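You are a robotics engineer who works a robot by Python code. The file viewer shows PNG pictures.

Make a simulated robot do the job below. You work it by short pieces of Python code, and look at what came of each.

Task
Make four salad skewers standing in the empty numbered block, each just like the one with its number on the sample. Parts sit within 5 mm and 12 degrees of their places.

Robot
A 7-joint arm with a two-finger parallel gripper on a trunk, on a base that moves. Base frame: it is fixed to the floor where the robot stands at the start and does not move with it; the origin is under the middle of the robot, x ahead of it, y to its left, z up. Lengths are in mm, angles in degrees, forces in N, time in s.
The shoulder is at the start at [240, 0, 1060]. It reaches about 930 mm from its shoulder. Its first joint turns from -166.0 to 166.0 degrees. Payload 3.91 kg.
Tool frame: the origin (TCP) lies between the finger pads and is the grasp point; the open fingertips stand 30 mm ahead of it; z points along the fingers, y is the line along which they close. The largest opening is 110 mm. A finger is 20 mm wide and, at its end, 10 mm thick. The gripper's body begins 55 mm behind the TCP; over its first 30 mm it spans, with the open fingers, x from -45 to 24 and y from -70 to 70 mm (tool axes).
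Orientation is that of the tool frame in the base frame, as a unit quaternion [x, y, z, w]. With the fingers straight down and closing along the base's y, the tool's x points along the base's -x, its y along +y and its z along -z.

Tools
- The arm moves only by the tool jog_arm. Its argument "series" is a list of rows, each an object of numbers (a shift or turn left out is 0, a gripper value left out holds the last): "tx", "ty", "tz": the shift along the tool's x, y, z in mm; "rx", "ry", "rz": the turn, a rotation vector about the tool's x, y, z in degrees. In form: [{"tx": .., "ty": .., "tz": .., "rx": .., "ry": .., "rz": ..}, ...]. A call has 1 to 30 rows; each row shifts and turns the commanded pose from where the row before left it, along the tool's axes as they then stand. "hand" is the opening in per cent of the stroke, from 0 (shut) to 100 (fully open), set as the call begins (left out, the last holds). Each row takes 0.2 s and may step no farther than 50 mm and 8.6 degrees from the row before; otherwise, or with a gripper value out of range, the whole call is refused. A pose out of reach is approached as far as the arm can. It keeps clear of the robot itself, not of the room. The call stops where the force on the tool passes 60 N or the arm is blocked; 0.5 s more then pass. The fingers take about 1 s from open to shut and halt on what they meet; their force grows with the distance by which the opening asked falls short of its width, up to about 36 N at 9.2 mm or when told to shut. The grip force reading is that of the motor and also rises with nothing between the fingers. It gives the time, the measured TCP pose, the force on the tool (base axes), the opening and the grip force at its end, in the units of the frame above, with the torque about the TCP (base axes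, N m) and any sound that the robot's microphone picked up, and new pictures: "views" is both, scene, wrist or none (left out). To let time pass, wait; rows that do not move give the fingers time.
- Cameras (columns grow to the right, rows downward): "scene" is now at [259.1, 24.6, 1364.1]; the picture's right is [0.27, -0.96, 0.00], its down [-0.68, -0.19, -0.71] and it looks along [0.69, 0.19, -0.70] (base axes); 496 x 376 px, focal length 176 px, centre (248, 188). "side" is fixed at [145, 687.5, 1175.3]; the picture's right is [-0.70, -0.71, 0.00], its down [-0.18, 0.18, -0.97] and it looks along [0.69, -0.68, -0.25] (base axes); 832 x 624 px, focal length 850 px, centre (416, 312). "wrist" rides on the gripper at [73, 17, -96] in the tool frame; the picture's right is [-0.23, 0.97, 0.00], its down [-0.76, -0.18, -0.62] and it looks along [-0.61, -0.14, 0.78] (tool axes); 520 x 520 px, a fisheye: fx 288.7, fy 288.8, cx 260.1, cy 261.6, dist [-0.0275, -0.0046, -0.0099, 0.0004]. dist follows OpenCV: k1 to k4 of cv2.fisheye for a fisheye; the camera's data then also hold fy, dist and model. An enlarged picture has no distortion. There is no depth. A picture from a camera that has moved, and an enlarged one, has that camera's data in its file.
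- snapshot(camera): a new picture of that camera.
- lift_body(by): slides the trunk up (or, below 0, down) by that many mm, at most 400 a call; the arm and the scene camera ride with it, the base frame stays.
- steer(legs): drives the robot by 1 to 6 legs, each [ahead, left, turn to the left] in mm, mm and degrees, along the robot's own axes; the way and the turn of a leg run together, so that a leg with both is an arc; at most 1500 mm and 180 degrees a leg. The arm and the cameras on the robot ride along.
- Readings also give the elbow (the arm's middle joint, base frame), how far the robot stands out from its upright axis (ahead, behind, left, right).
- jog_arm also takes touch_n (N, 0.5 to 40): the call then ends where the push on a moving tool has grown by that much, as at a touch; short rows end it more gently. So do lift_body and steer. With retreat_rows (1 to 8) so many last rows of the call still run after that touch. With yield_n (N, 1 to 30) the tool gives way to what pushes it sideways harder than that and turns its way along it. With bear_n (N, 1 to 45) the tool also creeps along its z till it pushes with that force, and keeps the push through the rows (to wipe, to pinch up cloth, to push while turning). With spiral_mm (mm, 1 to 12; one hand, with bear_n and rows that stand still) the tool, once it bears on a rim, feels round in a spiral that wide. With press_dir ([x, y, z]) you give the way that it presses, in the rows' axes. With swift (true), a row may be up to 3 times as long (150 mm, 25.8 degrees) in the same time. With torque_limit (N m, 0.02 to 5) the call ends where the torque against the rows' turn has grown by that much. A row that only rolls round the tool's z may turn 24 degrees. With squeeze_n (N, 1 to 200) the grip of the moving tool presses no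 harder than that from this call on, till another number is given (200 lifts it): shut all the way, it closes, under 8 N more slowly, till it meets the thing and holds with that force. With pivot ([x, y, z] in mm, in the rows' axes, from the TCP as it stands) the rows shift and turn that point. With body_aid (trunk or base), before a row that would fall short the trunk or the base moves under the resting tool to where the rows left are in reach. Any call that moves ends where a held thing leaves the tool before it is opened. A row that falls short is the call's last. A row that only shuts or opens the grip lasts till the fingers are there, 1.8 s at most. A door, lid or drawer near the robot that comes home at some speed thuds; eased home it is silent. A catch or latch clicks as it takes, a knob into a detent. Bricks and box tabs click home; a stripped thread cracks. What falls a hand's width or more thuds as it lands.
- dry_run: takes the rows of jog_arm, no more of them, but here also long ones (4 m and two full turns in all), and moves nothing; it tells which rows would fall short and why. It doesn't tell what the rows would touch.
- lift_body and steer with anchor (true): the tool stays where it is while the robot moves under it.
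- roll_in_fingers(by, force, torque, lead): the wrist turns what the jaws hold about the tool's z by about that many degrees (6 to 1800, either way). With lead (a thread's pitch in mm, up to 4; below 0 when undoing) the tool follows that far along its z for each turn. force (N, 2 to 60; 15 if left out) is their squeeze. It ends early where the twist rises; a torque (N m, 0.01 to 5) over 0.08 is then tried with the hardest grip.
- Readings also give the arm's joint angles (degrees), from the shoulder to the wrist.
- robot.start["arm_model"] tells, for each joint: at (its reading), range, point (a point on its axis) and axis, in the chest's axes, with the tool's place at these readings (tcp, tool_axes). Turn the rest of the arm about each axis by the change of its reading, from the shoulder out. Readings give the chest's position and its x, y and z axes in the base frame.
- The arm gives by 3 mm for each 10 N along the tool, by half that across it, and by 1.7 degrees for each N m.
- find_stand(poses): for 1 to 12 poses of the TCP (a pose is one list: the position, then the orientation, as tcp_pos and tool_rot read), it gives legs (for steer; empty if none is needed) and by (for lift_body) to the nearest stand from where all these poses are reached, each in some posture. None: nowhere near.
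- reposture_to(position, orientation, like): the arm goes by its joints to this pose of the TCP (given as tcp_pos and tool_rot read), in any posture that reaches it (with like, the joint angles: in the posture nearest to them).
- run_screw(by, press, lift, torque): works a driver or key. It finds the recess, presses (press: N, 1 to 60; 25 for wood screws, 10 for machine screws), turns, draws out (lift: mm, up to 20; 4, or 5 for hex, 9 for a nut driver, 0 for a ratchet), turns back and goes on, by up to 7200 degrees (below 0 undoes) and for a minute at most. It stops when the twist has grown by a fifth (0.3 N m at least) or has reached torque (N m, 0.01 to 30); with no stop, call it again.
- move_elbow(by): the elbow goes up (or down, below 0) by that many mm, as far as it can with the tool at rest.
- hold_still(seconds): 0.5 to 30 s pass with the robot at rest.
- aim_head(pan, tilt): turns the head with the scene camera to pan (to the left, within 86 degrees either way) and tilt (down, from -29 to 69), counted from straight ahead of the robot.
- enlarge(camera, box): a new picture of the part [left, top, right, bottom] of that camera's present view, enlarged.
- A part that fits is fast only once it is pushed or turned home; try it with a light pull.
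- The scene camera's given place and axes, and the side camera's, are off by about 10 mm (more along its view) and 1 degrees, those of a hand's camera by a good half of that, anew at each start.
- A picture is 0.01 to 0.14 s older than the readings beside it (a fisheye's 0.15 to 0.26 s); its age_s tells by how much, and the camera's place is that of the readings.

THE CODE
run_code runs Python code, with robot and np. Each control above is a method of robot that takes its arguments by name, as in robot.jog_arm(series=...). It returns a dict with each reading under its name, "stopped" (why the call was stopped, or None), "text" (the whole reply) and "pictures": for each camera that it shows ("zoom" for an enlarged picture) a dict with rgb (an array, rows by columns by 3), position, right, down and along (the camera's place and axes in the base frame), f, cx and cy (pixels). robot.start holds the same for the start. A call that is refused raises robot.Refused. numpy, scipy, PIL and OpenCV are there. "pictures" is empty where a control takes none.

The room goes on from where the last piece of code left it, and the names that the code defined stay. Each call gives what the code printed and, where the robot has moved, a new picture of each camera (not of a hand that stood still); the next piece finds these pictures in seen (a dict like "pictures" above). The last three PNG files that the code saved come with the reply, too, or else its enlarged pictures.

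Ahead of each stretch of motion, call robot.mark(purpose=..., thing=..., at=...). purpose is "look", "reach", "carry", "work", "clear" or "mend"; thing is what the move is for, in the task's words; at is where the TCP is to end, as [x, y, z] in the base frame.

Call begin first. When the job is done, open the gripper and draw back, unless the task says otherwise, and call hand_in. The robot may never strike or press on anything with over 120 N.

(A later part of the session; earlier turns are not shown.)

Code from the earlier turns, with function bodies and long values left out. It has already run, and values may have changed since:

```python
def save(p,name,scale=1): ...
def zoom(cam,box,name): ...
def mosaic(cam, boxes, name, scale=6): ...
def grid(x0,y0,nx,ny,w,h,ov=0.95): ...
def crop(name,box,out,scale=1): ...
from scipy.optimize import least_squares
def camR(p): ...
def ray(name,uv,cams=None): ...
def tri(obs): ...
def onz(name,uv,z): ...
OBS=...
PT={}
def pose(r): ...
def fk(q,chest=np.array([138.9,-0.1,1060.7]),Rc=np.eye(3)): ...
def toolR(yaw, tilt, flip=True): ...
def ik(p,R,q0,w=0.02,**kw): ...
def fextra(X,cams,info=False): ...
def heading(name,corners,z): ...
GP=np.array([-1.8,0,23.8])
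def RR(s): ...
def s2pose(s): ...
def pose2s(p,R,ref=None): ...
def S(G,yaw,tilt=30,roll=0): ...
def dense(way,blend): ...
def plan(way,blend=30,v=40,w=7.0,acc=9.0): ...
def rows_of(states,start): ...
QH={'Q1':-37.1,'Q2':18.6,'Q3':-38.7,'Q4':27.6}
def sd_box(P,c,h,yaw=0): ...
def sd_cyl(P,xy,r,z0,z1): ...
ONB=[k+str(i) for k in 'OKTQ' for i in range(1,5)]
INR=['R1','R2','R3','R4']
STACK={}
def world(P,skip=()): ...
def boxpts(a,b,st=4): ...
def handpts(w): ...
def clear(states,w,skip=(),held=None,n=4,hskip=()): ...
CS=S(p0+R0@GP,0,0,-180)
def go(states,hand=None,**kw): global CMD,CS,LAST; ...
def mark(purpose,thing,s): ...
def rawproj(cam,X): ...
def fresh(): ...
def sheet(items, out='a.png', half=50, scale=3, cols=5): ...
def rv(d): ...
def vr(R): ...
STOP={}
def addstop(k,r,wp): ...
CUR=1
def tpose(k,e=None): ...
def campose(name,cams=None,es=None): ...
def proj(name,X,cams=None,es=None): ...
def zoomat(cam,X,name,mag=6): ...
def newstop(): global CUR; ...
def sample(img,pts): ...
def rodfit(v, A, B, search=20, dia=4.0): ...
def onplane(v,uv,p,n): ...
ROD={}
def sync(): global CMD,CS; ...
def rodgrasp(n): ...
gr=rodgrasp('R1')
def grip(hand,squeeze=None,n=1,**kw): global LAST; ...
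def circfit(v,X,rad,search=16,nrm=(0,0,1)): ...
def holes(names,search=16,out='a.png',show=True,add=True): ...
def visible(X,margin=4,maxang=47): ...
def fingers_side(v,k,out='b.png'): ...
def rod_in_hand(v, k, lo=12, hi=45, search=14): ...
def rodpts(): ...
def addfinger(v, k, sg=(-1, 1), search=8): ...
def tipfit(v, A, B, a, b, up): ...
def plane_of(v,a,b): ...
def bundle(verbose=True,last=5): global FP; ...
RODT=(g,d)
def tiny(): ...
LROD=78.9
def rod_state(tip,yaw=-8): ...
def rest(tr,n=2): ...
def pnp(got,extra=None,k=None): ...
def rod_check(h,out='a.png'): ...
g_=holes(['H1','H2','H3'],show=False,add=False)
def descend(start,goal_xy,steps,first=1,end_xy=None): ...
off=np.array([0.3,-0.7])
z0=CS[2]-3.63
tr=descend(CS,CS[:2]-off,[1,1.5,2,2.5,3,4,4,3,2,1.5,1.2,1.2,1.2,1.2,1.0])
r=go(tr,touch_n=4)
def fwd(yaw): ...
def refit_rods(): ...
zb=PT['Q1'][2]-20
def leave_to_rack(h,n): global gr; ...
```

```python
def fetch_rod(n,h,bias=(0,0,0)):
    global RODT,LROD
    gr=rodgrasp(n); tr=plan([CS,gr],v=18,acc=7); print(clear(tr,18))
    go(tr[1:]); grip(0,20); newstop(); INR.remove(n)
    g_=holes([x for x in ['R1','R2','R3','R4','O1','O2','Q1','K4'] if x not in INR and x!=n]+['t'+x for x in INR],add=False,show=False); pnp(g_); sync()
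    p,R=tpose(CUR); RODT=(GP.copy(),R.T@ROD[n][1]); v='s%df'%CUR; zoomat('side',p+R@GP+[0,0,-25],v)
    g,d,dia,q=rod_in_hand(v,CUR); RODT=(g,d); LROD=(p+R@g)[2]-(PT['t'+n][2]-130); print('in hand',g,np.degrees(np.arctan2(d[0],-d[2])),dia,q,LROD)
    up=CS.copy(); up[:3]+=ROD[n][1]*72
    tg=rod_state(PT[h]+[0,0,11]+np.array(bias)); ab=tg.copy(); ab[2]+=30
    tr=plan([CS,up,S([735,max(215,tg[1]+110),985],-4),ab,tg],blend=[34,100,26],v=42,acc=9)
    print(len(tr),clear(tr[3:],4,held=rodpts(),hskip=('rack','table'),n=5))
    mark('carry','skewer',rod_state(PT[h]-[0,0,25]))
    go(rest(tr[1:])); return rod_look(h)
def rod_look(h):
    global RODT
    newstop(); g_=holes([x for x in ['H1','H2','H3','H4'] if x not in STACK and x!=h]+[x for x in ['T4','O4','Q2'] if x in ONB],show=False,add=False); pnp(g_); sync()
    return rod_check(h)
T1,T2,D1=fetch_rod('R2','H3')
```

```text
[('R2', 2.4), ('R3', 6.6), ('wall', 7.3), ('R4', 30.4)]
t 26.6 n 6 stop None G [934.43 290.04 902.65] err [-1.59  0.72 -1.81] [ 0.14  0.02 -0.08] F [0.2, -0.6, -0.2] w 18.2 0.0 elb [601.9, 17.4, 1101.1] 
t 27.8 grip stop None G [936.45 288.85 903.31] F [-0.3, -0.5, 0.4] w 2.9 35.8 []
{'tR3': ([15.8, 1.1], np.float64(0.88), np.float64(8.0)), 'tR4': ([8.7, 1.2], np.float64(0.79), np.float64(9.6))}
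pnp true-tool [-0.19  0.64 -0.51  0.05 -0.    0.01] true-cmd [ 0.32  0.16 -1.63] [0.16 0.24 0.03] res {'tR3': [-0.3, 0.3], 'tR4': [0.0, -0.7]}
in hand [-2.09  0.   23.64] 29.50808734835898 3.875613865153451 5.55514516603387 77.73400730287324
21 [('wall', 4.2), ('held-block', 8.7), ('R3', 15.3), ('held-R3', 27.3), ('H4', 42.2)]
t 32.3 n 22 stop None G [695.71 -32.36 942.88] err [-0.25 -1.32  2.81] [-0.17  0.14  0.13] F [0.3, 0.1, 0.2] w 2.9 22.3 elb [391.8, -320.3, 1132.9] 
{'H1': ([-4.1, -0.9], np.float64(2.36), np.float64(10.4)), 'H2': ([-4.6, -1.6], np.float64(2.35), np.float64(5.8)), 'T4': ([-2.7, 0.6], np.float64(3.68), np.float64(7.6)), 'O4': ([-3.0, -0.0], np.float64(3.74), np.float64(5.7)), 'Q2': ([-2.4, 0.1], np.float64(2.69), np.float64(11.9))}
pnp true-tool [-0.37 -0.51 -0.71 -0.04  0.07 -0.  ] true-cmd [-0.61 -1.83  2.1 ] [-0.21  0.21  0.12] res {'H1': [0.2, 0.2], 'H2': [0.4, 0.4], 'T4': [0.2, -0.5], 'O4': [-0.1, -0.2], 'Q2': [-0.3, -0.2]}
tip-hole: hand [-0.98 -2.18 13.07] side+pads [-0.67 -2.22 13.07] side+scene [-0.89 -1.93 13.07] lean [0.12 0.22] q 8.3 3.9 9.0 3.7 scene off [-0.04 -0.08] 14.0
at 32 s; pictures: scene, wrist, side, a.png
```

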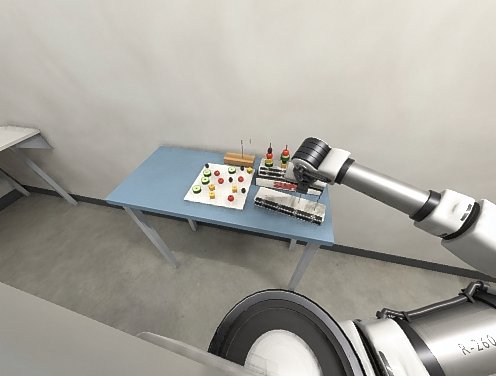

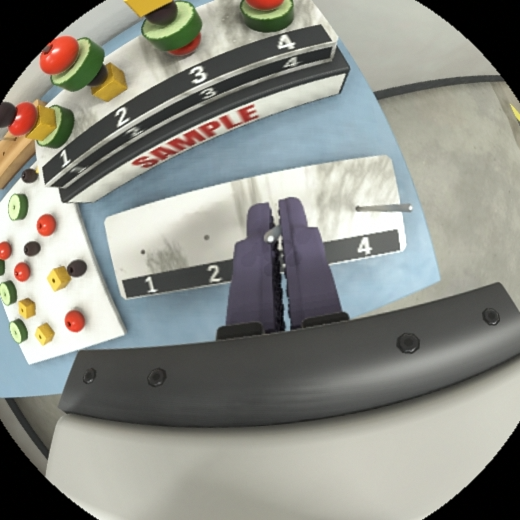

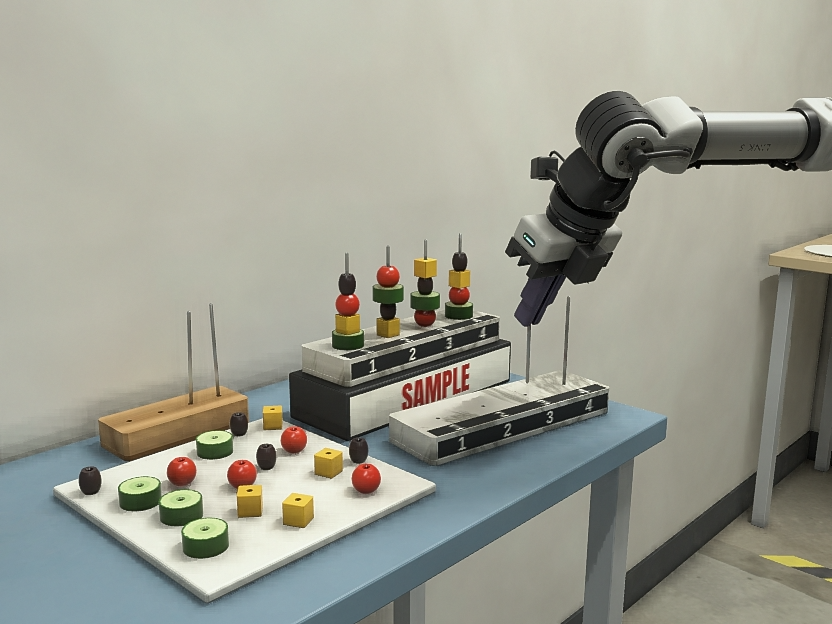

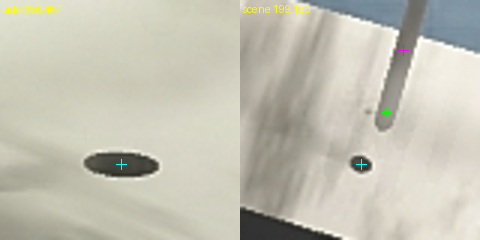

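```python
def rod_near(h,T):
    tg=CS.copy(); tg[:3]+=PT[h]+[0,0,3.2]-T; n=3
    tr=descend(CS,tg[:2],list(np.array([0.3,0.42,0.28])*(CS[2]-tg[2])),first=2)
    go(rest(tr)); return rod_look(h)
def rod_insert(h,T):
    off=(T-PT[h])[:2]; hgt=T[2]-PT[h][2]; z0=CS[2]-hgt
    steps=np.array([1,1.5,2,2.5,3.5,4.5,4,3,2,1.5,1.2,1.2,1.2,1.2]); steps[5]+=hgt-3.2
    r=go(descend(CS,CS[:2]-off,list(steps)),touch_n=4); dep=z0-(pose(r)[0]+pose(r)[1]@GP)[2]; print('depth',dep); return dep
T1,T2,D1=rod_near('H3',(T1+T2)/2)
T=(T1+T2)/2
if np.linalg.norm((T-PT['H3'])[:2])<1.3: rod_insert('H3',T)
```

```text
t 33.4 n 5 stop None G [695.54 -29.87 932.14] err [-0.7   1.03 -0.22] [-0.19 -0.4  -0.11] F [-0.8, -0.8, -1.1] w 2.9 22.6 elb [393.0, -319.8, 1126.9] 
{'H1': ([5.4, 3.1], np.float64(2.34), np.float64(11.1)), 'H2': ([5.0, 4.3], np.float64(2.34), np.float64(5.8)), 'T4': ([4.2, 1.1], np.float64(3.65), np.float64(7.6)), 'O4': ([5.1, 2.0], np.float64(3.71), np.float64(5.7)), 'Q2': ([5.1, 1.6], np.float64(2.66), np.float64(12.1))}
pnp true-tool [ 1.41  0.02 -0.11  0.1  -0.04  0.04] true-cmd [ 0.71  1.04 -0.33] [-0.09 -0.45 -0.07] res {'H1': [0.0, 0.2], 'H2': [0.1, -0.3], 'T4': [-0.0, -0.1], 'O4': [-0.2, -0.1], 'Q2': [-0.7, -0.0]}
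tip-hole: hand [1.33 1.1  2.95] side+pads [1.23 1.12 2.95] side+scene [1.17 1.19 2.95] lean [-0.27  0.06] q 8.2 3.9 8.0 3.8 scene off [0.08 0.16] 12.6
at 33 s; pictures: scene, wrist, side, a.png
```

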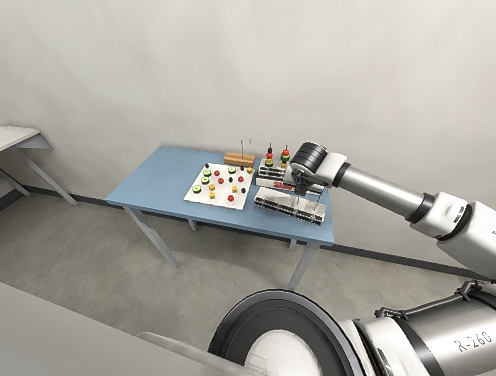

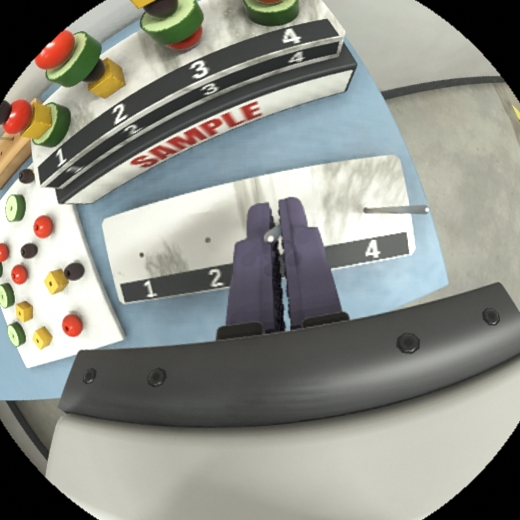

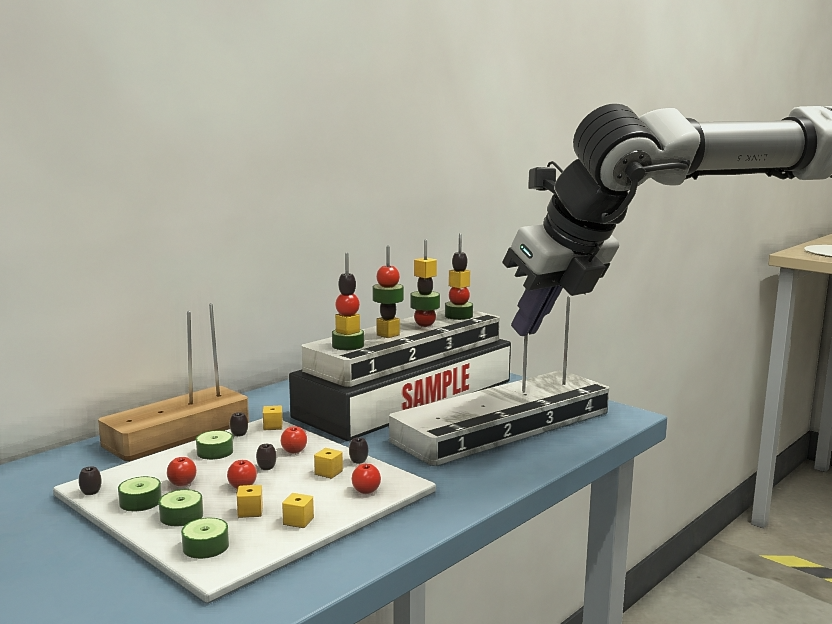

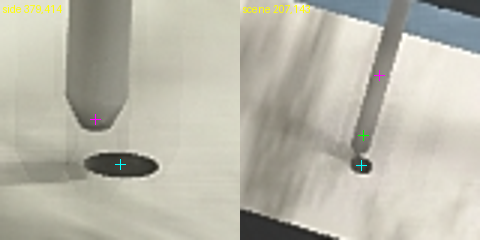

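```python
def jac(q):
    p,R,_=fk(q); J=np.zeros((6,7))
    for i in range(7):
        dq=np.array(q,float); dq[i]+=0.01; p2,R2,_=fk(dq); J[:3,i]=(p2-p)/0.01; J[3:,i]=vr(R2@R.T)/0.01
    return J
ks=[k for k in sorted(STOP) if k<100 and k!=3]
for a_,k in zip(ks[:-1],ks[1:]):
    s=STOP[k]; p,R=tpose(k); e=np.concatenate([p-s['cmd'][0]-(s['chest']-STOP[a_]['chest']),vr(R@s['cmd'][1].T)])
    J=jac(s['q']); de=np.linalg.pinv(J)@e; n=np.linalg.svd(J)[2][-1]
    print(k,'dq',s['q']-STOP[a_]['q'],'de',de,'null',n*np.sign(n[0]),'chest',s['chest'])
print(jac(STOP[CUR]['q'])); tiny()
```

```text
1 dq [-32.3  -6.6 -46.9 -51.  -58.  -35.6 144.9] de [-0.18  0.05  0.15 -0.15  0.17  0.11  0.1 ] null [ 0.01 -0.41  0.59  0.   -0.56  0.39 -0.11] chest [ 140.5    0.8 1061. ]
2 dq [ -7.2  -4.9  -2.  -17.8   0.6  -3.1  -8.8] de [-0.29  0.03 -0.21 -0.24 -0.18  0.15  0.04] null [ 0.02 -0.31  0.64  0.   -0.62  0.3  -0.08] chest [ 140.5    0.8 1061. ]
4 dq [87.   0.1 18.5 85.8  3.6  4.8  6.6] de [ 0.53 -0.35  0.16 -0.14  0.13 -0.37 -0.72] null [ 0.17  0.64 -0.24 -0.    0.24 -0.65  0.14] chest [ 140.8   -0.1 1060.1]
5 dq [-4.1 -0.3 -4.  -4.9 -3.3 -1.2 -0.8] de [-0.25  0.13 -0.2  -0.2  -0.02  0.1  -0.23] null [ 0.12  0.64 -0.27 -0.    0.25 -0.63  0.17] chest [ 140.8   -0.1 1060.1]
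6 dq [ 0.2 -2.  -4.1  1.4 -4.6 -1.5  1.6] de [0.19 0.16 0.38 0.53 0.01 0.16 0.35] null [ 0.07  0.66 -0.27 -0.    0.23 -0.62  0.22] chest [ 140.8   -0.1 1060.1]
7 dq [-72.    6.7  -9.  -64.    5.1   0.2  -0.2] de [ 0.01  0.02  0.04 -0.26  0.02 -0.    0.01] null [ 0.02 -0.41  0.59  0.   -0.56  0.4  -0.1 ] chest [ 140.8   -0.1 1060.1]
8 dq [ -5.   -3.9  -1.4 -12.3   0.3  -3.1  -7.1] de [-0.05 -0.18  0.07 -0.26  0.16 -0.09 -0.22] null [ 0.02 -0.35  0.63  0.   -0.6   0.34 -0.09] chest [ 140.8   -0.  1060.1]
9 dq [67.2  3.5 14.  74.   0.7  5.8 15. ] de [ 0.12  0.23  0.36 -0.14  0.57  0.23 -0.48] null [ 0.12  0.64 -0.27 -0.    0.27 -0.64  0.15] chest [ 140.7   -0.7 1059.8]
10 dq [-0.5 -0.7 -1.7  0.5 -2.1 -0.7  1.2] de [-0.16  0.   -0.16  0.17 -0.62 -0.07  0.47] null [ 0.1   0.65 -0.27 -0.    0.26 -0.63  0.18] chest [ 140.7   -0.7 1059.8]
[[-0.49  0.64  1.82 -5.3  -2.78 -1.33  0.  ]
 [-7.8  -1.76  1.96  4.39  1.38 -3.28 -0.  ]
 [ 0.    3.14  7.06 -1.55 -1.68 -0.49  0.  ]
 [ 0.   -0.94  0.34 -0.2   0.45 -0.79  0.49]
 [-0.   -0.34 -0.93  0.11  0.89  0.39 -0.07]
 [-1.    0.    0.17  0.97 -0.01 -0.48 -0.87]]
at 33 s; pictures: a.png
```

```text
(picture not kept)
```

```python
T=(T1+T2)/2; T[:2]=PT['H3'][:2]+0.85*(T-PT['H3'])[:2]
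dep=rod_insert('H3',T)
```

```text
t 36.6 n 14 stop stopped in row 13: the force on the tool changed by as much as was asked; the commanded pose now lies on the row's line, as far along as the tool got G [696.06 -29.67 904.8 ] err [0.21 1.07 2.86] [0.11 0.28 0.02] F [0.3, -0.2, -0.9] w 2.9 22.6 elb [393.2, -323.3, 1113.9] 
depth 24.29542416688969
at 37 s; pictures: scene, wrist, side
```

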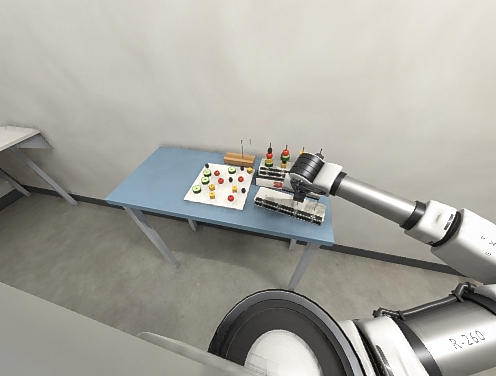

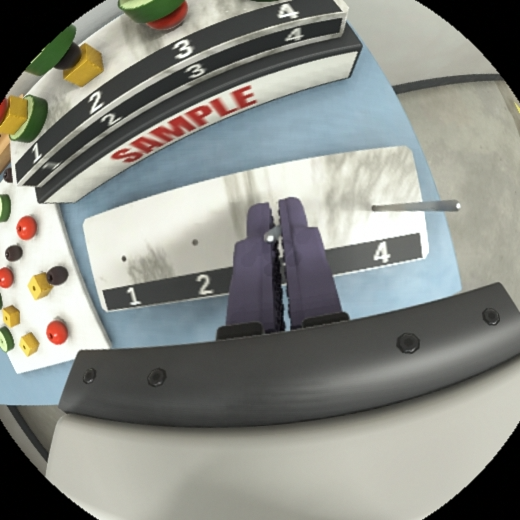

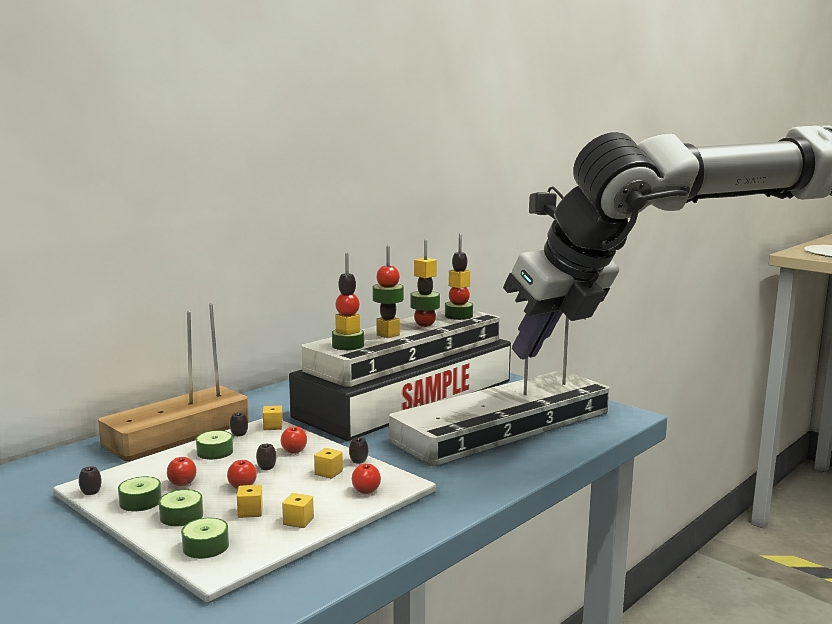

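```python
leave_to_rack('H3','R3')
```

```text
t 37.4 grip stop None G [696.96 -29.97 904.4 ] F [0.0, 0.1, -0.2] w 17.8 0.0 []
{'H1': ([0.9, 0.9], np.float64(2.35), np.float64(11.5)), 'H2': ([1.9, 1.2], np.float64(2.36), np.float64(6.6))}
pnp true-tool [-0.16 -0.26  0.47  0.01 -0.13  0.02] true-cmd [0.95 0.51 2.93] [0.12 0.15 0.04] res {'H1': [0.2, -0.0], 'H2': [-0.3, -0.1]}
19 [('H3', 5.1), ('R3', 22.6), ('R4', 26.7), ('H4', 31.2), ('block', 44.1)]
t 41.5 n 20 stop None G [893.09 249.89 937.51] err [ 0.03 -0.9  -0.86] [0.22 0.26 0.06] F [-0.3, 0.4, -0.1] w 17.8 0.1 elb [588.6, -58.3, 1133.6] 
{'R1': ([3.0, -7.4], np.float64(2.96), np.float64(8.5)), 'R2': ([3.6, -6.0], np.float64(2.96), np.float64(7.9)), 'R3': ([4.1, -2.8], np.float64(2.99), np.float64(4.8)), 'O1': ([5.2, 3.0], np.float64(3.74), np.float64(6.6)), 'Q1': ([5.9, 2.3], np.float64(2.8), np.float64(10.2)), 'tR3': ([16.8, -1.4], np.float64(0.88), np.float64(7.1)), 'tR4': ([10.5, -2.6], np.float64(1.04), np.float64(8.0))}
pnp true-tool [-0.12  1.39 -0.15 -0.14  0.18 -0.01] true-cmd [-0.09  0.49 -1.01] [0.08 0.44 0.05] res {'R1': [1.0, 5.5], 'R2': [1.3, 3.9], 'R3': [1.5, 0.6], 'O1': [-2.8, -3.4], 'Q1': [0.1, -3.5], 'tR3': [-4.7, -0.8], 'tR4': [0.3, 0.1]}
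at 42 s; pictures: scene, wrist, side, a.png
```

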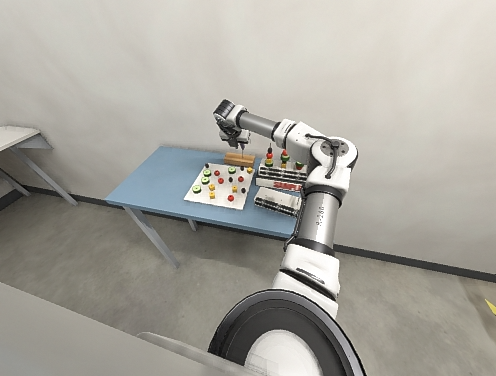

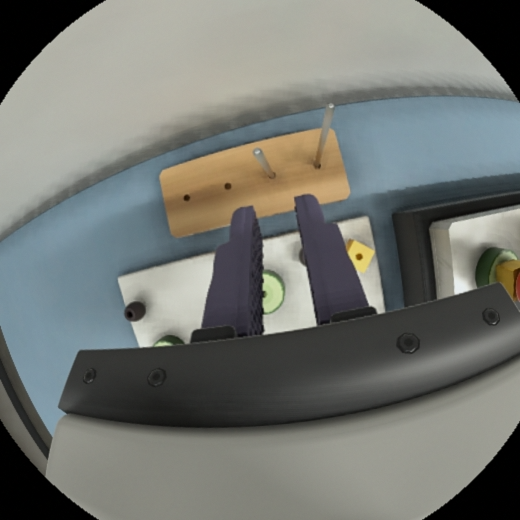

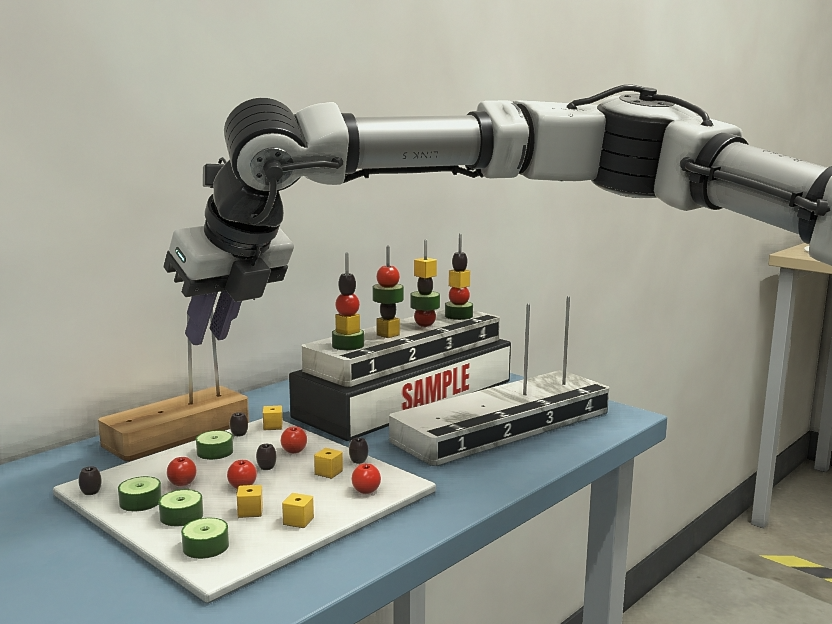

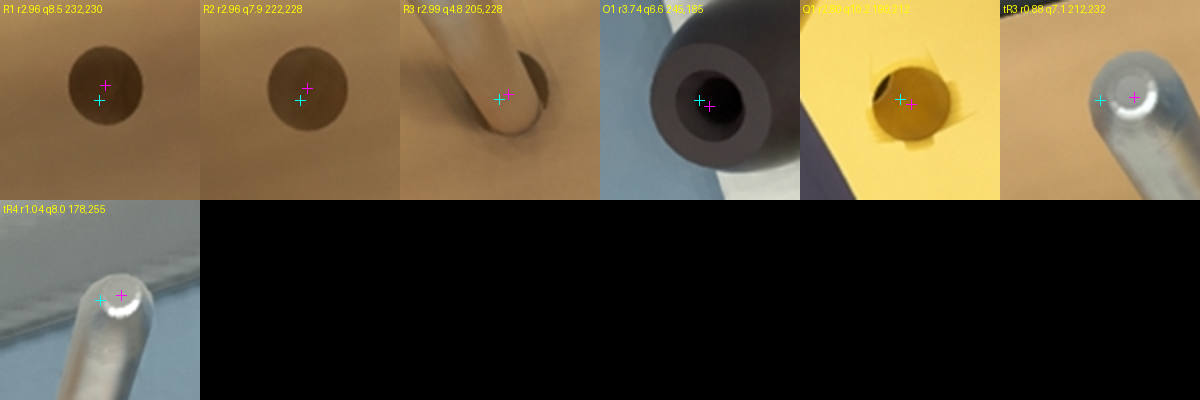

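```python
def update_rack(n):
    g_=holes([x for x in ['O1','O2','Q1','K4']],add=False,show=False); pnp(g_); sync()
    g_=holes(['R1','R2','R3','R4']+['t'+x for x in INR],add=False,show=False,search=22)
    for m,(v,u,r,q) in g_.items():
        X=onz(v,u,PT[m][2]); print(m,X-PT[m],end='; '); PT[m]=X
    for m in INR:
        d=PT['t'+m]-PT[m]; d[0]-=np.sign(d[0])*1.0; ROD[m]=(PT[m]+[np.sign(d[0])*1.0,0,0],d/np.linalg.norm(d)); print(m,np.degrees(np.arcsin(ROD[m][1][:2])))
for m in ['R1','R2','R3','R4']:
    OBS[m]={v:u for v,u in OBS[m].items()}
PT0={k:v.copy() for k,v in PT.items()}
update_rack('R3')
T1,T2,D1=fetch_rod('R3','H2',bias=(0,1.5,-1))
```

```text
{'O1': ([3.0, 3.6], np.float64(3.72), np.float64(6.9)), 'Q1': ([-0.2, 3.5], np.float64(2.81), np.float64(10.2))}
pnp true-tool [ 0.25  1.05  0.2  -0.03  0.05 -0.07] true-cmd [ 0.29  0.15 -0.66] [ 0.19  0.31 -0.01] res {'O1': [-0.7, -0.8], 'Q1': [-0.1, 0.2]}
{'R1': ([-2.4, -10.5], np.float64(2.96), np.float64(8.7)), 'R2': ([-1.6, -8.8], np.float64(2.97), np.float64(8.6)), 'R3': ([-1.8, -6.0], np.float64(3.03), np.float64(4.7)), 'R4': ([-1.3, -2.9], np.float64(2.97), np.float64(6.3)), 'tR3': ([8.4, -7.0], np.float64(0.85), np.float64(7.1)), 'tR4': ([3.7, -6.7], np.float64(1.04), np.float64(7.8))}
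R1 [1.61 0.   0.  ]; R2 [ 1.26 -0.04  0.  ]; R3 [0.88 0.09 0.  ]; R4 [0.45 0.11 0.  ]; tR3 [ 0.37 -0.77  0.  ]; tR4 [ 0.54 -0.46  0.  ]; R3 [-3.38 -0.62]
R4 [ 3.17 -0.34]
[('R3', 3.5), ('R4', 8.2), ('wall', 32.7), ('rack', 45.2)]
t 43.1 n 6 stop None G [928.88 252.46 905.53] err [-1.05 -0.8   1.14] [-0.14  0.03  0.08] F [0.1, 0.3, 0.3] w 17.8 0.0 elb [596.5, -38.9, 1109.3] 
t 44.0 grip stop None G [928.08 253.16 906.63] F [0.3, -0.3, 0.0] w 3.2 15.0 []
{'R1': ([-3.3, 9.2], np.float64(2.96), np.float64(8.6)), 'R2': ([-3.3, 9.6], np.float64(2.97), np.float64(7.8)), 'tR4': ([-3.6, 12.3], np.float64(1.0), np.float64(7.6))}
pnp true-tool [ 1.04 -0.93 -1.07 -0.01 -0.09 -0.06] true-cmd [-0.81 -1.03  1.17] [-0.15 -0.06  0.02] res {'R1': [0.0, -0.7], 'R2': [0.1, -0.6], 'tR4': [0.0, 0.3]}
in hand [-0.86 -0.   24.35] 30.48977414005352 3.8883654063658164 6.35781166826853 80.39750970993373
19 [('held-block', 10.4), ('R4', 16.8), ('held-R4', 29.4), ('wall', 36.2), ('H3', 43.9)]
t 48.1 n 20 stop None G [703.96  32.4  939.89] err [ 0.5   0.25 -1.88] [ 0.13 -0.1   0.07] F [0.0, -0.2, -0.1] w 2.9 22.4 elb [447.1, -284.6, 1149.3] 
{'H1': ([-2.1, 4.4], np.float64(2.36), np.float64(6.6)), 'T4': ([-2.1, 4.0], np.float64(3.71), np.float64(7.5)), 'O4': ([-2.4, 3.9], np.float64(3.73), np.float64(5.8)), 'Q2': ([-1.5, 3.3], np.float64(2.74), np.float64(11.1))}
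pnp true-tool [ 0.13 -0.94 -0.16 -0.05 -0.05 -0.  ] true-cmd [ 0.63 -0.69 -2.04] [ 0.08 -0.15  0.07] res {'H1': [-0.1, 0.2], 'T4': [0.4, -0.6], 'O4': [0.3, -0.3], 'Q2': [-0.4, -0.1]}
tip-hole: hand [0.89 0.97 7.99] side+pads [0.98 0.96 7.99] side+scene [0.59 1.41 7.99] lean [-0.48 -0.03] q 7.7 3.9 8.0 3.8 scene off [-0.09 -0.1 ] 14.1
at 48 s; pictures: scene, wrist, side, a.png
```

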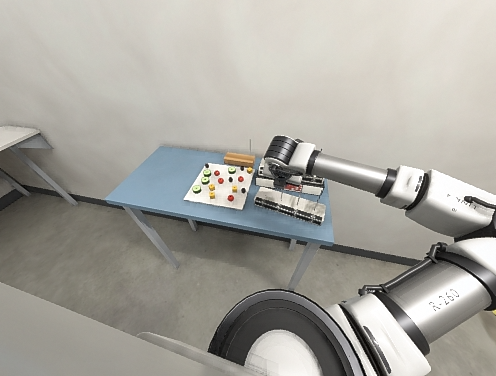

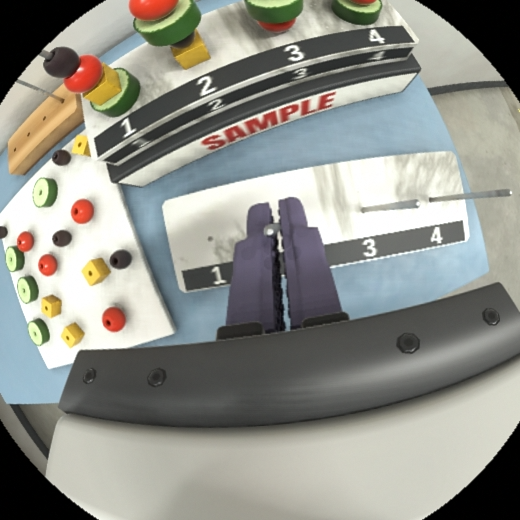

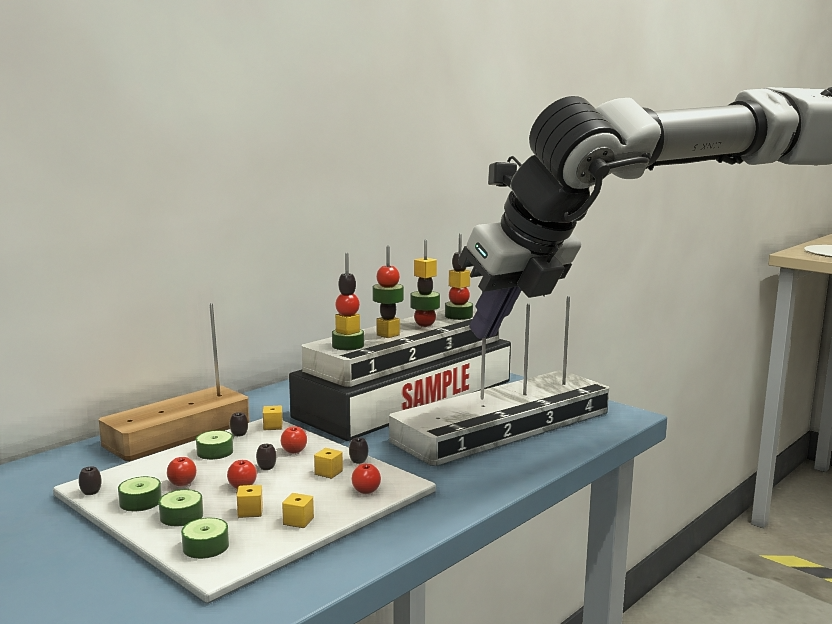

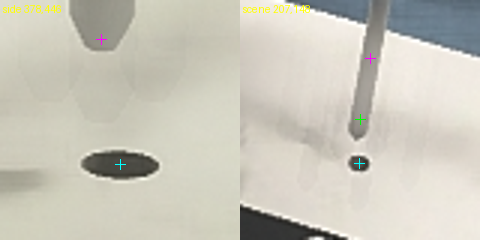

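```python
LROD+=0.7
def finish_rod(h,T):
    T1,T2,D1=rod_near(h,T); T=(T1+T2)/2
    if np.linalg.norm((T-PT[h])[:2])<1.8: return rod_insert(h,T)
T=(T1+T2)/2-[0,0,0.7]
finish_rod('H2',T)
```

```text
t 49.2 n 5 stop None G [702.56  32.   936.49] err [-0.74  1.68  0.85] [0.15 0.03 0.  ] F [-0.2, -0.4, 1.1] w 2.9 23.2 elb [446.7, -285.5, 1144.7] 
{'H1': ([-0.8, 1.0], np.float64(2.34), np.float64(6.7)), 'T4': ([-0.3, 0.5], np.float64(3.71), np.float64(7.5)), 'O4': ([0.1, 0.8], np.float64(3.72), np.float64(5.8)), 'Q2': ([0.7, 0.4], np.float64(2.72), np.float64(11.0))}
pnp true-tool [ 0.42 -0.25  0.14  0.01 -0.04  0.01] true-cmd [-0.33  1.43  0.99] [ 0.16 -0.    0.01] res {'H1': [0.4, -0.0], 'T4': [0.3, -0.1], 'O4': [-0.1, -0.2], 'Q2': [-0.6, 0.1]}
tip-hole: hand [-0.24  1.37  4.19] side+pads [-0.33  1.38  4.19] side+scene [-0.26  1.3   4.19] lean [-0.41 -0.11] q 7.8 3.9 7.9 3.9 scene off [-0.03  0.11] 13.5
t 52.6 n 14 stop stopped in row 14: the force on the tool changed by as much as was asked; the commanded pose now lies on the row's line, as far along as the tool got G [703.1   31.3  908.41] err [-0.22  0.84  3.05] [ 0.14 -0.1  -0.01] F [0.0, -0.3, -0.6] w 2.9 22.9 elb [451.2, -285.2, 1132.0] 
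depth 24.04007849160132
at 53 s; pictures: scene, wrist, side, a.png
```

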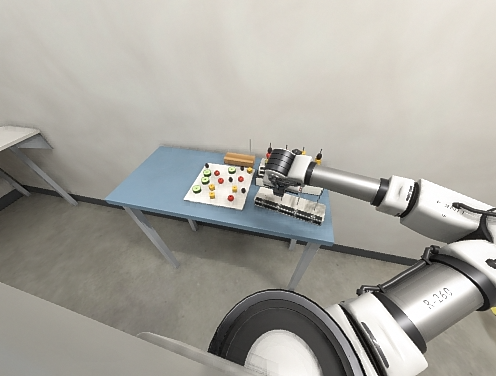

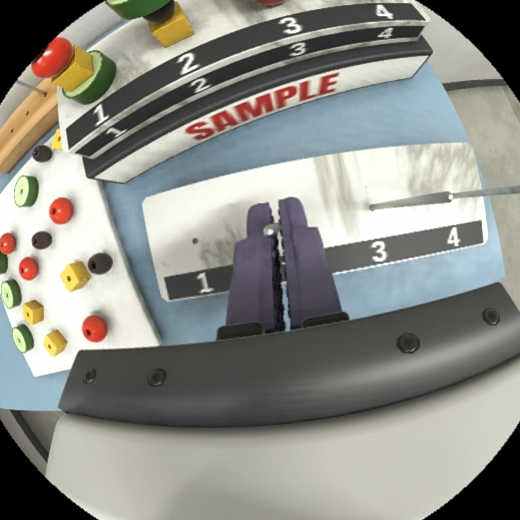

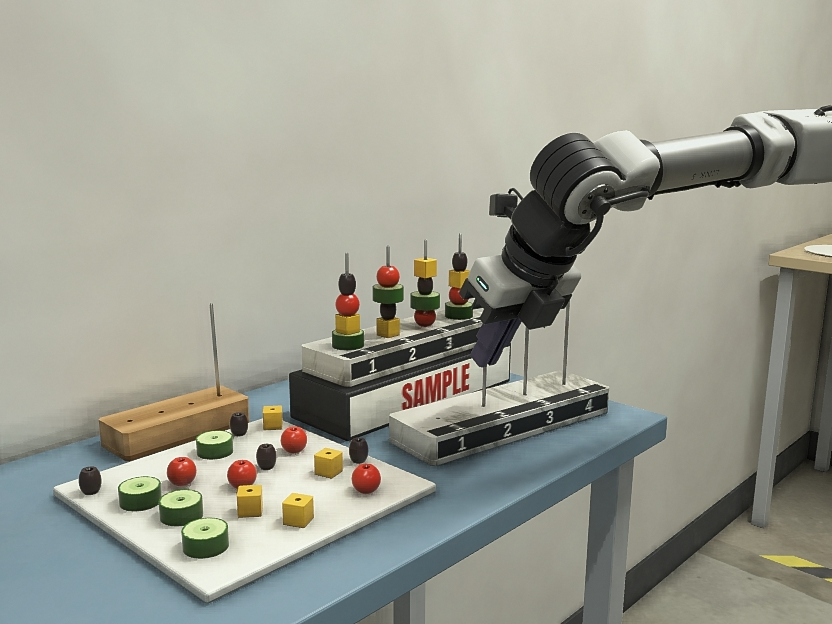

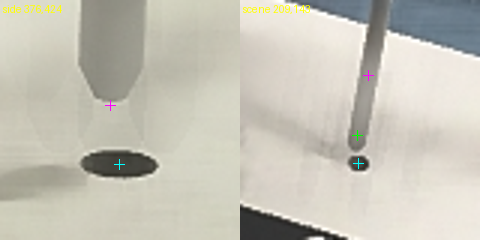

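```python
def leave_to_rack(h,n):
    global gr
    back=CS.copy(); back[:3]+=-fwd(CS[3])*42+[0,0,42]
    mark('clear','skewer',back)
    grip(18); newstop(); STACK[h]=[]
    g_=holes([x for x in ['H1','T4','O4','Q2'] if x not in STACK],show=False,add=False); pnp(g_); sync()
    back=CS.copy(); back[:3]+=-fwd(CS[3])*42+[0,0,42]
    gr=rodgrasp(n); hov=gr.copy(); hov[:3]+=[-36,0,34]; hov[4]=(30+gr[4])/2
    tr=plan([CS,back,S([700,215,975],-4),S([hov[0]-70,hov[1]+4,975],0),hov],blend=[22,110,60],v=44,acc=10)
    c=clear(tr,18,n=5,skip=(h,)); print(len(tr),c); assert c[0][1]>8
    mark('reach','skewer',gr)
    go(rest(tr[1:])); newstop()
leave_to_rack('H2','R4'); update_rack('R4'); tiny()
```

```text
t 53.1 grip stop None G [703.1   31.4  908.31] F [0.3, 0.4, -0.1] w 17.8 0.1 []
{'H1': ([-3.3, 2.6], np.float64(2.36), np.float64(7.0)), 'T4': ([-3.2, 3.0], np.float64(3.73), np.float64(7.6)), 'O4': ([-3.6, 2.3], np.float64(3.74), np.float64(5.4)), 'Q2': ([-2.7, 1.8], np.float64(2.73), np.float64(11.1))}
pnp true-tool [-0.29 -1.07 -0.64 -0.04  0.04  0.03] true-cmd [-0.5  -0.13  2.3 ] [ 0.1  -0.06  0.02] res {'H1': [-0.2, 0.2], 'T4': [0.5, -0.7], 'O4': [0.3, -0.1], 'Q2': [-0.2, 0.1]}
18 [('R4', 15.7), ('samp0', 20.7), ('H3', 34.7), ('wall', 44.8), ('block', 46.8)]
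t 57.1 n 19 stop None G [903.82 216.21 936.6 ] err [ 0.74 -1.02 -1.84] [-0.22  0.07 -0.06] F [-0.6, 0.4, 0.1] w 17.8 0.0 elb [584.1, -78.5, 1127.2] 
{'O1': ([0.2, 3.6], np.float64(3.71), np.float64(7.0))}
pnp true-tool [ 0.15 -0.07  0.31 -0.04  0.01 -0.04] true-cmd [ 0.89 -1.1  -1.53] [-0.26  0.08 -0.09] res {'O1': [-0.1, -0.7]}
{'R1': ([1.0, 1.5], np.float64(2.94), np.float64(8.7)), 'R2': ([0.9, 2.7], np.float64(2.95), np.float64(7.8)), 'R3': ([0.2, 2.8], np.float64(2.95), np.float64(8.1)), 'R4': ([-0.2, 3.7], np.float64(2.99), np.float64(5.8)), 'tR4': ([-5.4, 8.3], np.float64(0.97), np.float64(6.9))}
R1 [-0.29 -0.1   0.  ]; R2 [-0.42 -0.03  0.  ]; R3 [-0.38  0.06  0.  ]; R4 [-0.49  0.13  0.  ]; tR4 [-0.51  0.56  0.  ]; R4 [ 3.15 -0.1 ]
at 57 s; pictures: scene, wrist, side, a.png
```

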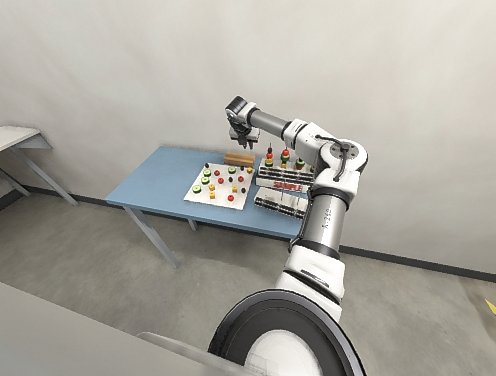

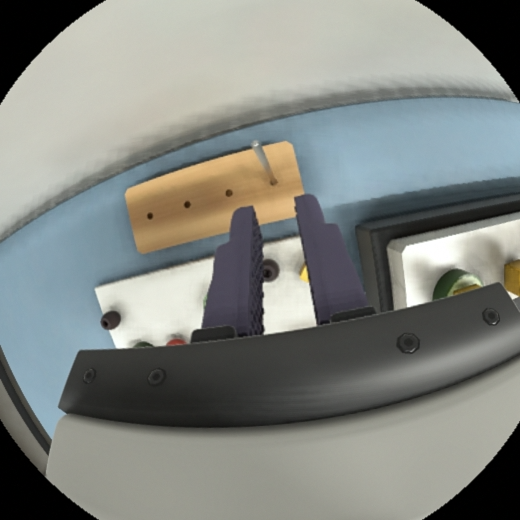

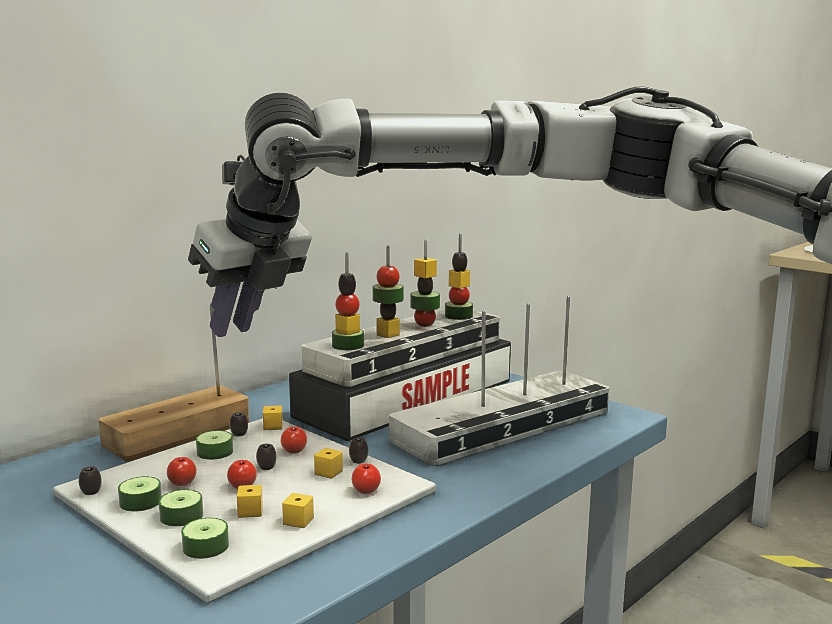

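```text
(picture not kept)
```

```python
gr=rodgrasp('R4'); up=gr.copy(); up[:3]+=ROD['R4'][1]*72; tg=S(PT['H1']+[0,0,90],-8); ab=tg.copy(); ab[2]+=30
c=clear(plan([gr,up,S([735,215,985],-4),ab,tg],blend=[34,100,26],v=42,acc=9)[3:],4,held=rodpts(),skip=('R4','wall'),hskip=('rack','table','block')); print(c); assert c[0][1]>10
T1,T2,D1=fetch_rod('R4','H1',bias=(0,0.3,0))
```

```text
[('samp0', 28.1), ('H2', 42.3), ('held-O2', 49.2), ('held-O4', 49.5)]
[('R4', 3.4), ('wall', 4.7), ('samp0', 18.4), ('rack', 45.7)]
t 58.9 n 6 stop None G [938.93 218.34 906.09] err [0.24 0.95 1.6 ] [-0.06 -0.23 -0.25] F [0.4, -0.6, 0.1] w 17.8 0.1 elb [593.2, -53.5, 1103.5] 
t 60.2 grip stop None G [939.05 218.24 906.01] F [0.0, 0.6, 0.8] w 2.7 35.9 []
{'R1': ([4.3, 0.6], np.float64(2.96), np.float64(9.2)), 'R2': ([5.5, 0.1], np.float64(2.97), np.float64(8.5))}
pnp true-tool [-0.45 -0.38 -0.46  0.02 -0.05  0.04] true-cmd [0.09 0.57 1.13] [-0.26  0.2  -0.26] res {'R1': [0.2, -0.3], 'R2': [-0.4, 0.3]}
in hand [-1.67 -0.   23.88] 29.84483992105268 3.901030755688674 7.3370730216422375 80.58587591186335
19 [('wall', 2.1), ('held-block', 11.6), ('samp0', 29.2), ('held-wall', 41.3), ('H2', 42.8)]
t 64.3 n 20 stop None G [714.03  90.61 942.18] err [ 0.79 -1.6  -0.79] [ 0.09 -0.13  0.08] F [-0.3, -0.1, -0.1] w 2.8 22.3 elb [492.5, -239.9, 1160.3] 
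{'T4': ([0.9, 5.3], np.float64(3.72), np.float64(8.4)), 'O4': ([1.8, 5.1], np.float64(3.76), np.float64(5.6)), 'Q2': ([1.7, 4.4], np.float64(2.76), np.float64(9.6))}
pnp true-tool [ 0.11 -0.37 -0.29  0.11  0.    0.06] true-cmd [ 0.9  -1.97 -1.08] [ 0.19 -0.12  0.13] res {'T4': [0.5, -0.8], 'O4': [-0.2, 0.0], 'Q2': [-0.4, 0.2]}
tip-hole: hand [ 1.12 -1.3   9.94] side+pads [ 0.39 -1.2   9.94] side+scene [ 0.19 -0.98  9.94] lean [-0.11 -0.19] q 7.3 4.1 8.3 3.8 scene off [-0.12 -0.05] 14.3
at 64 s; pictures: scene, wrist, side, a.png
```

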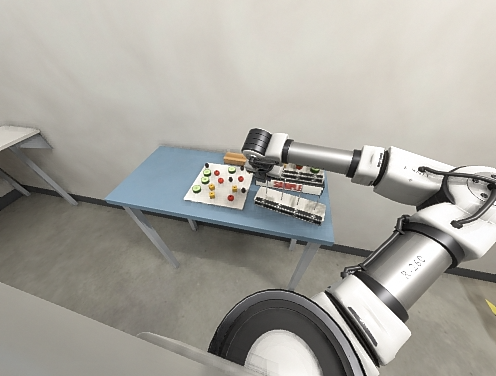

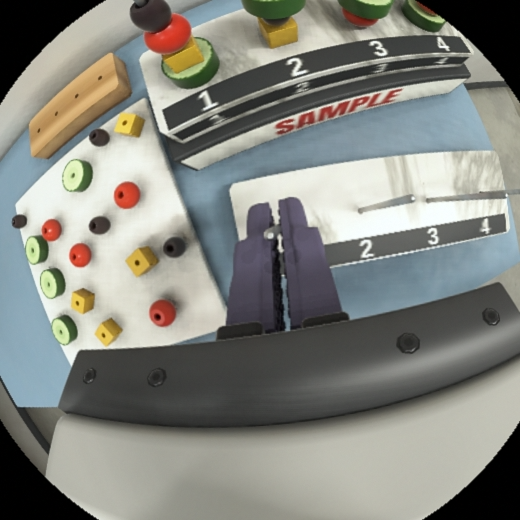

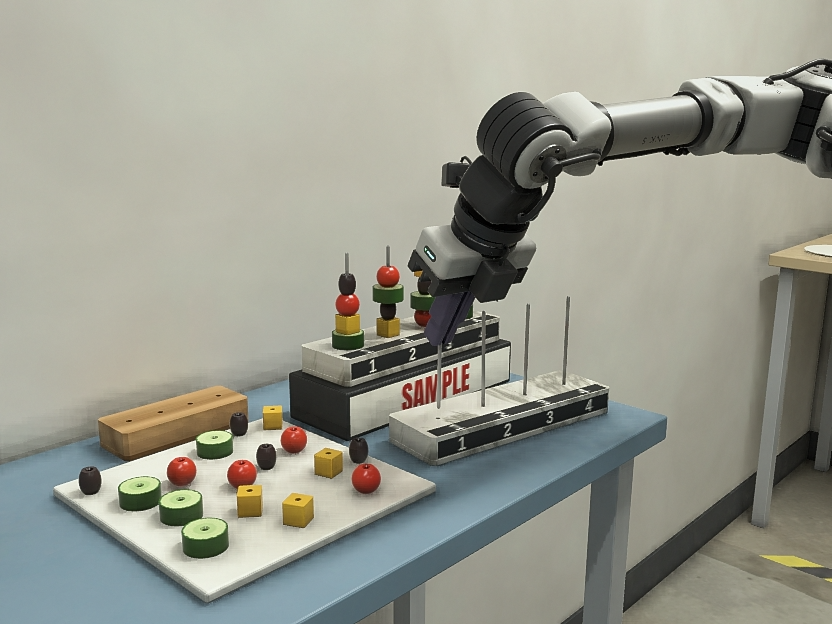

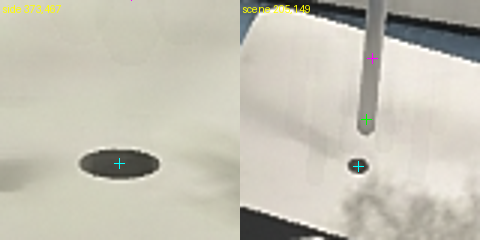

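```python
T=(T1+T2)/2; T[1]+=0.7
finish_rod('H1',T)
```

```text
t 65.4 n 5 stop None G [713.34  92.21 934.58] err [-0.53  1.4  -0.57] [ 0.32 -0.05  0.  ] F [0.5, 0.2, -0.8] w 2.8 22.3 elb [493.3, -237.4, 1156.7] 
{'T4': ([2.8, 3.5], np.float64(3.71), np.float64(8.5)), 'O4': ([4.0, 4.3], np.float64(3.76), np.float64(5.2)), 'Q2': ([4.0, 3.4], np.float64(2.76), np.float64(9.5))}
pnp true-tool [ 0.61 -0.47 -0.29 -0.01 -0.05  0.03] true-cmd [ 0.09  0.93 -0.86] [ 0.31 -0.1   0.03] res {'T4': [0.5, -0.2], 'O4': [-0.3, -0.3], 'Q2': [-0.6, 0.0]}
tip-hole: hand [1.05 0.3  2.35] side+pads [0.57 0.36 2.35] side+scene [0.66 0.27 2.35] lean [-0.19 -0.3 ] q 7.9 4.0 8.3 3.8 scene off [-0.07  0.1 ] 12.9
t 68.5 n 14 stop None G [712.57  91.64 906.9 ] err [-0.81  0.27  2.04] [-0.18 -0.07  0.07] F [-0.6, -0.3, 0.9] w 2.8 22.5 elb [499.2, -238.4, 1148.4] 
depth 25.041614493465886
at 69 s; pictures: scene, wrist, side, a.png
```

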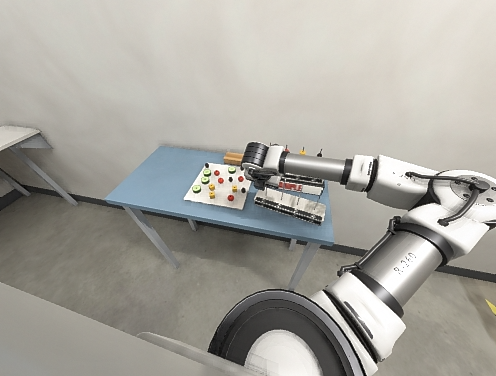

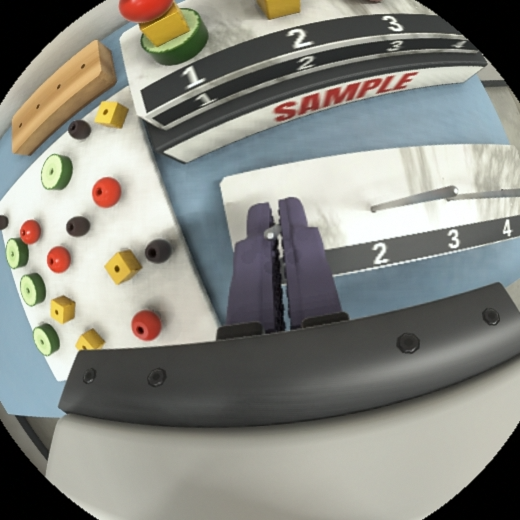

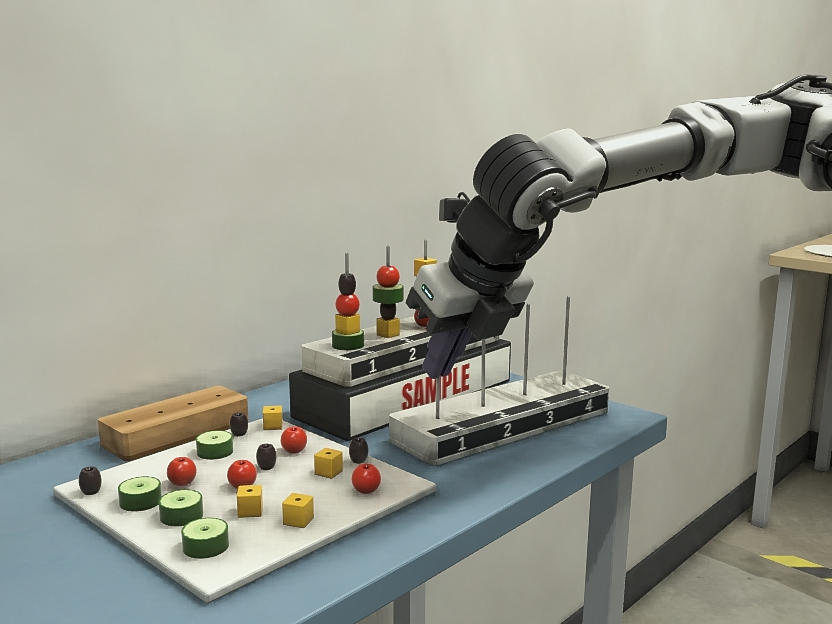

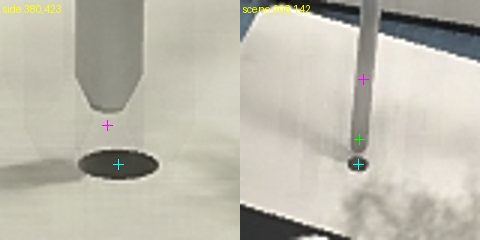

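```python
WID={'O':18.5,'K':34,'T':25.3,'Q':20}
SEQ={'H1':'KQTO','H2':'QOKT','H3':'TKOQ','H4':'KTQO'}
GH=12.0   # pad point over the piece's underside
def pick_state(n,yaw): return S([PT[n][0],PT[n][1],zb+GH],yaw)
def pick_clear(n,yaw):
    s=pick_state(n,yaw); u=s.copy(); u[2]+=14; u2=s.copy(); u2[2]+=28
    return clear([u2,u,s],WID[n[0]]+11,skip=(n,'board','table'),n=2)
def best_yaw(n):
    if n[0]=='Q': return QH[n],pick_clear(n,QH[n])
    c=[(min(pick_clear(n,y)[0][1],7)-0.03*abs(y+8),y) for y in (-8,-18,2,-28,12,-38,22,32)]
    y=max(c)[1]; return y,pick_clear(n,y)
STACK['H1']=[]
keep=list(ONB); PLAN=[]
for h in ['H1','H2','H3','H4']:
    for k in SEQ[h]:
        c=[]
        for n in ONB:
            if n[0]==k:
                y,cl=best_yaw(n); c.append((min(cl[0][1],7)-0.03*abs(y+8)-0.002*PT[n][0],n,y,cl))
        _,n,y,cl=max(c); PLAN.append((h,n,y)); ONB.remove(n); print(h,n,y,cl)
ONB[:]=keep; tiny()
```

```text
H1 K3 -8 [('Q3', 17.8), ('Q4', 30.3)]
H1 Q4 27.6 [('Q3', 23.4), ('T4', 31.7)]
H1 T4 -8 [('Q2', 25.9), ('O4', 35.6)]
H1 O1 -8 [('K1', 13.9), ('T1', 33.0)]
H2 Q3 -38.7 [('K2', 14.9), ('T2', 25.0)]
H2 O3 -38 [('T2', 9.0), ('T3', 11.4)]
H2 K2 -8 [('K1', 16.0), ('T2', 22.7)]
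H2 T2 -8 [('T1', 16.0), ('Q2', 32.7)]
H3 T3 -8 [('O4', 30.4), ('K4', 31.0)]
H3 K4 -8 [('O2', 8.1), ('T1', 20.6)]
H3 O4 12 [('Q2', 1.7), ('H1', 19.4)]
H3 Q2 18.6 [('block', 37.3), ('H1', 51.4)]
H4 K1 -38 [('T1', 8.1), ('rack', 95.7)]
H4 T1 -8 [('O2', 81.7), ('rack', 84.6)]
H4 Q1 -37.1 [('O2', 0.1), ('stand', 20.4)]
H4 O2 -8 [('rack', 22.3), ('stand', 35.0)]
at 69 s; pictures: a.png
```

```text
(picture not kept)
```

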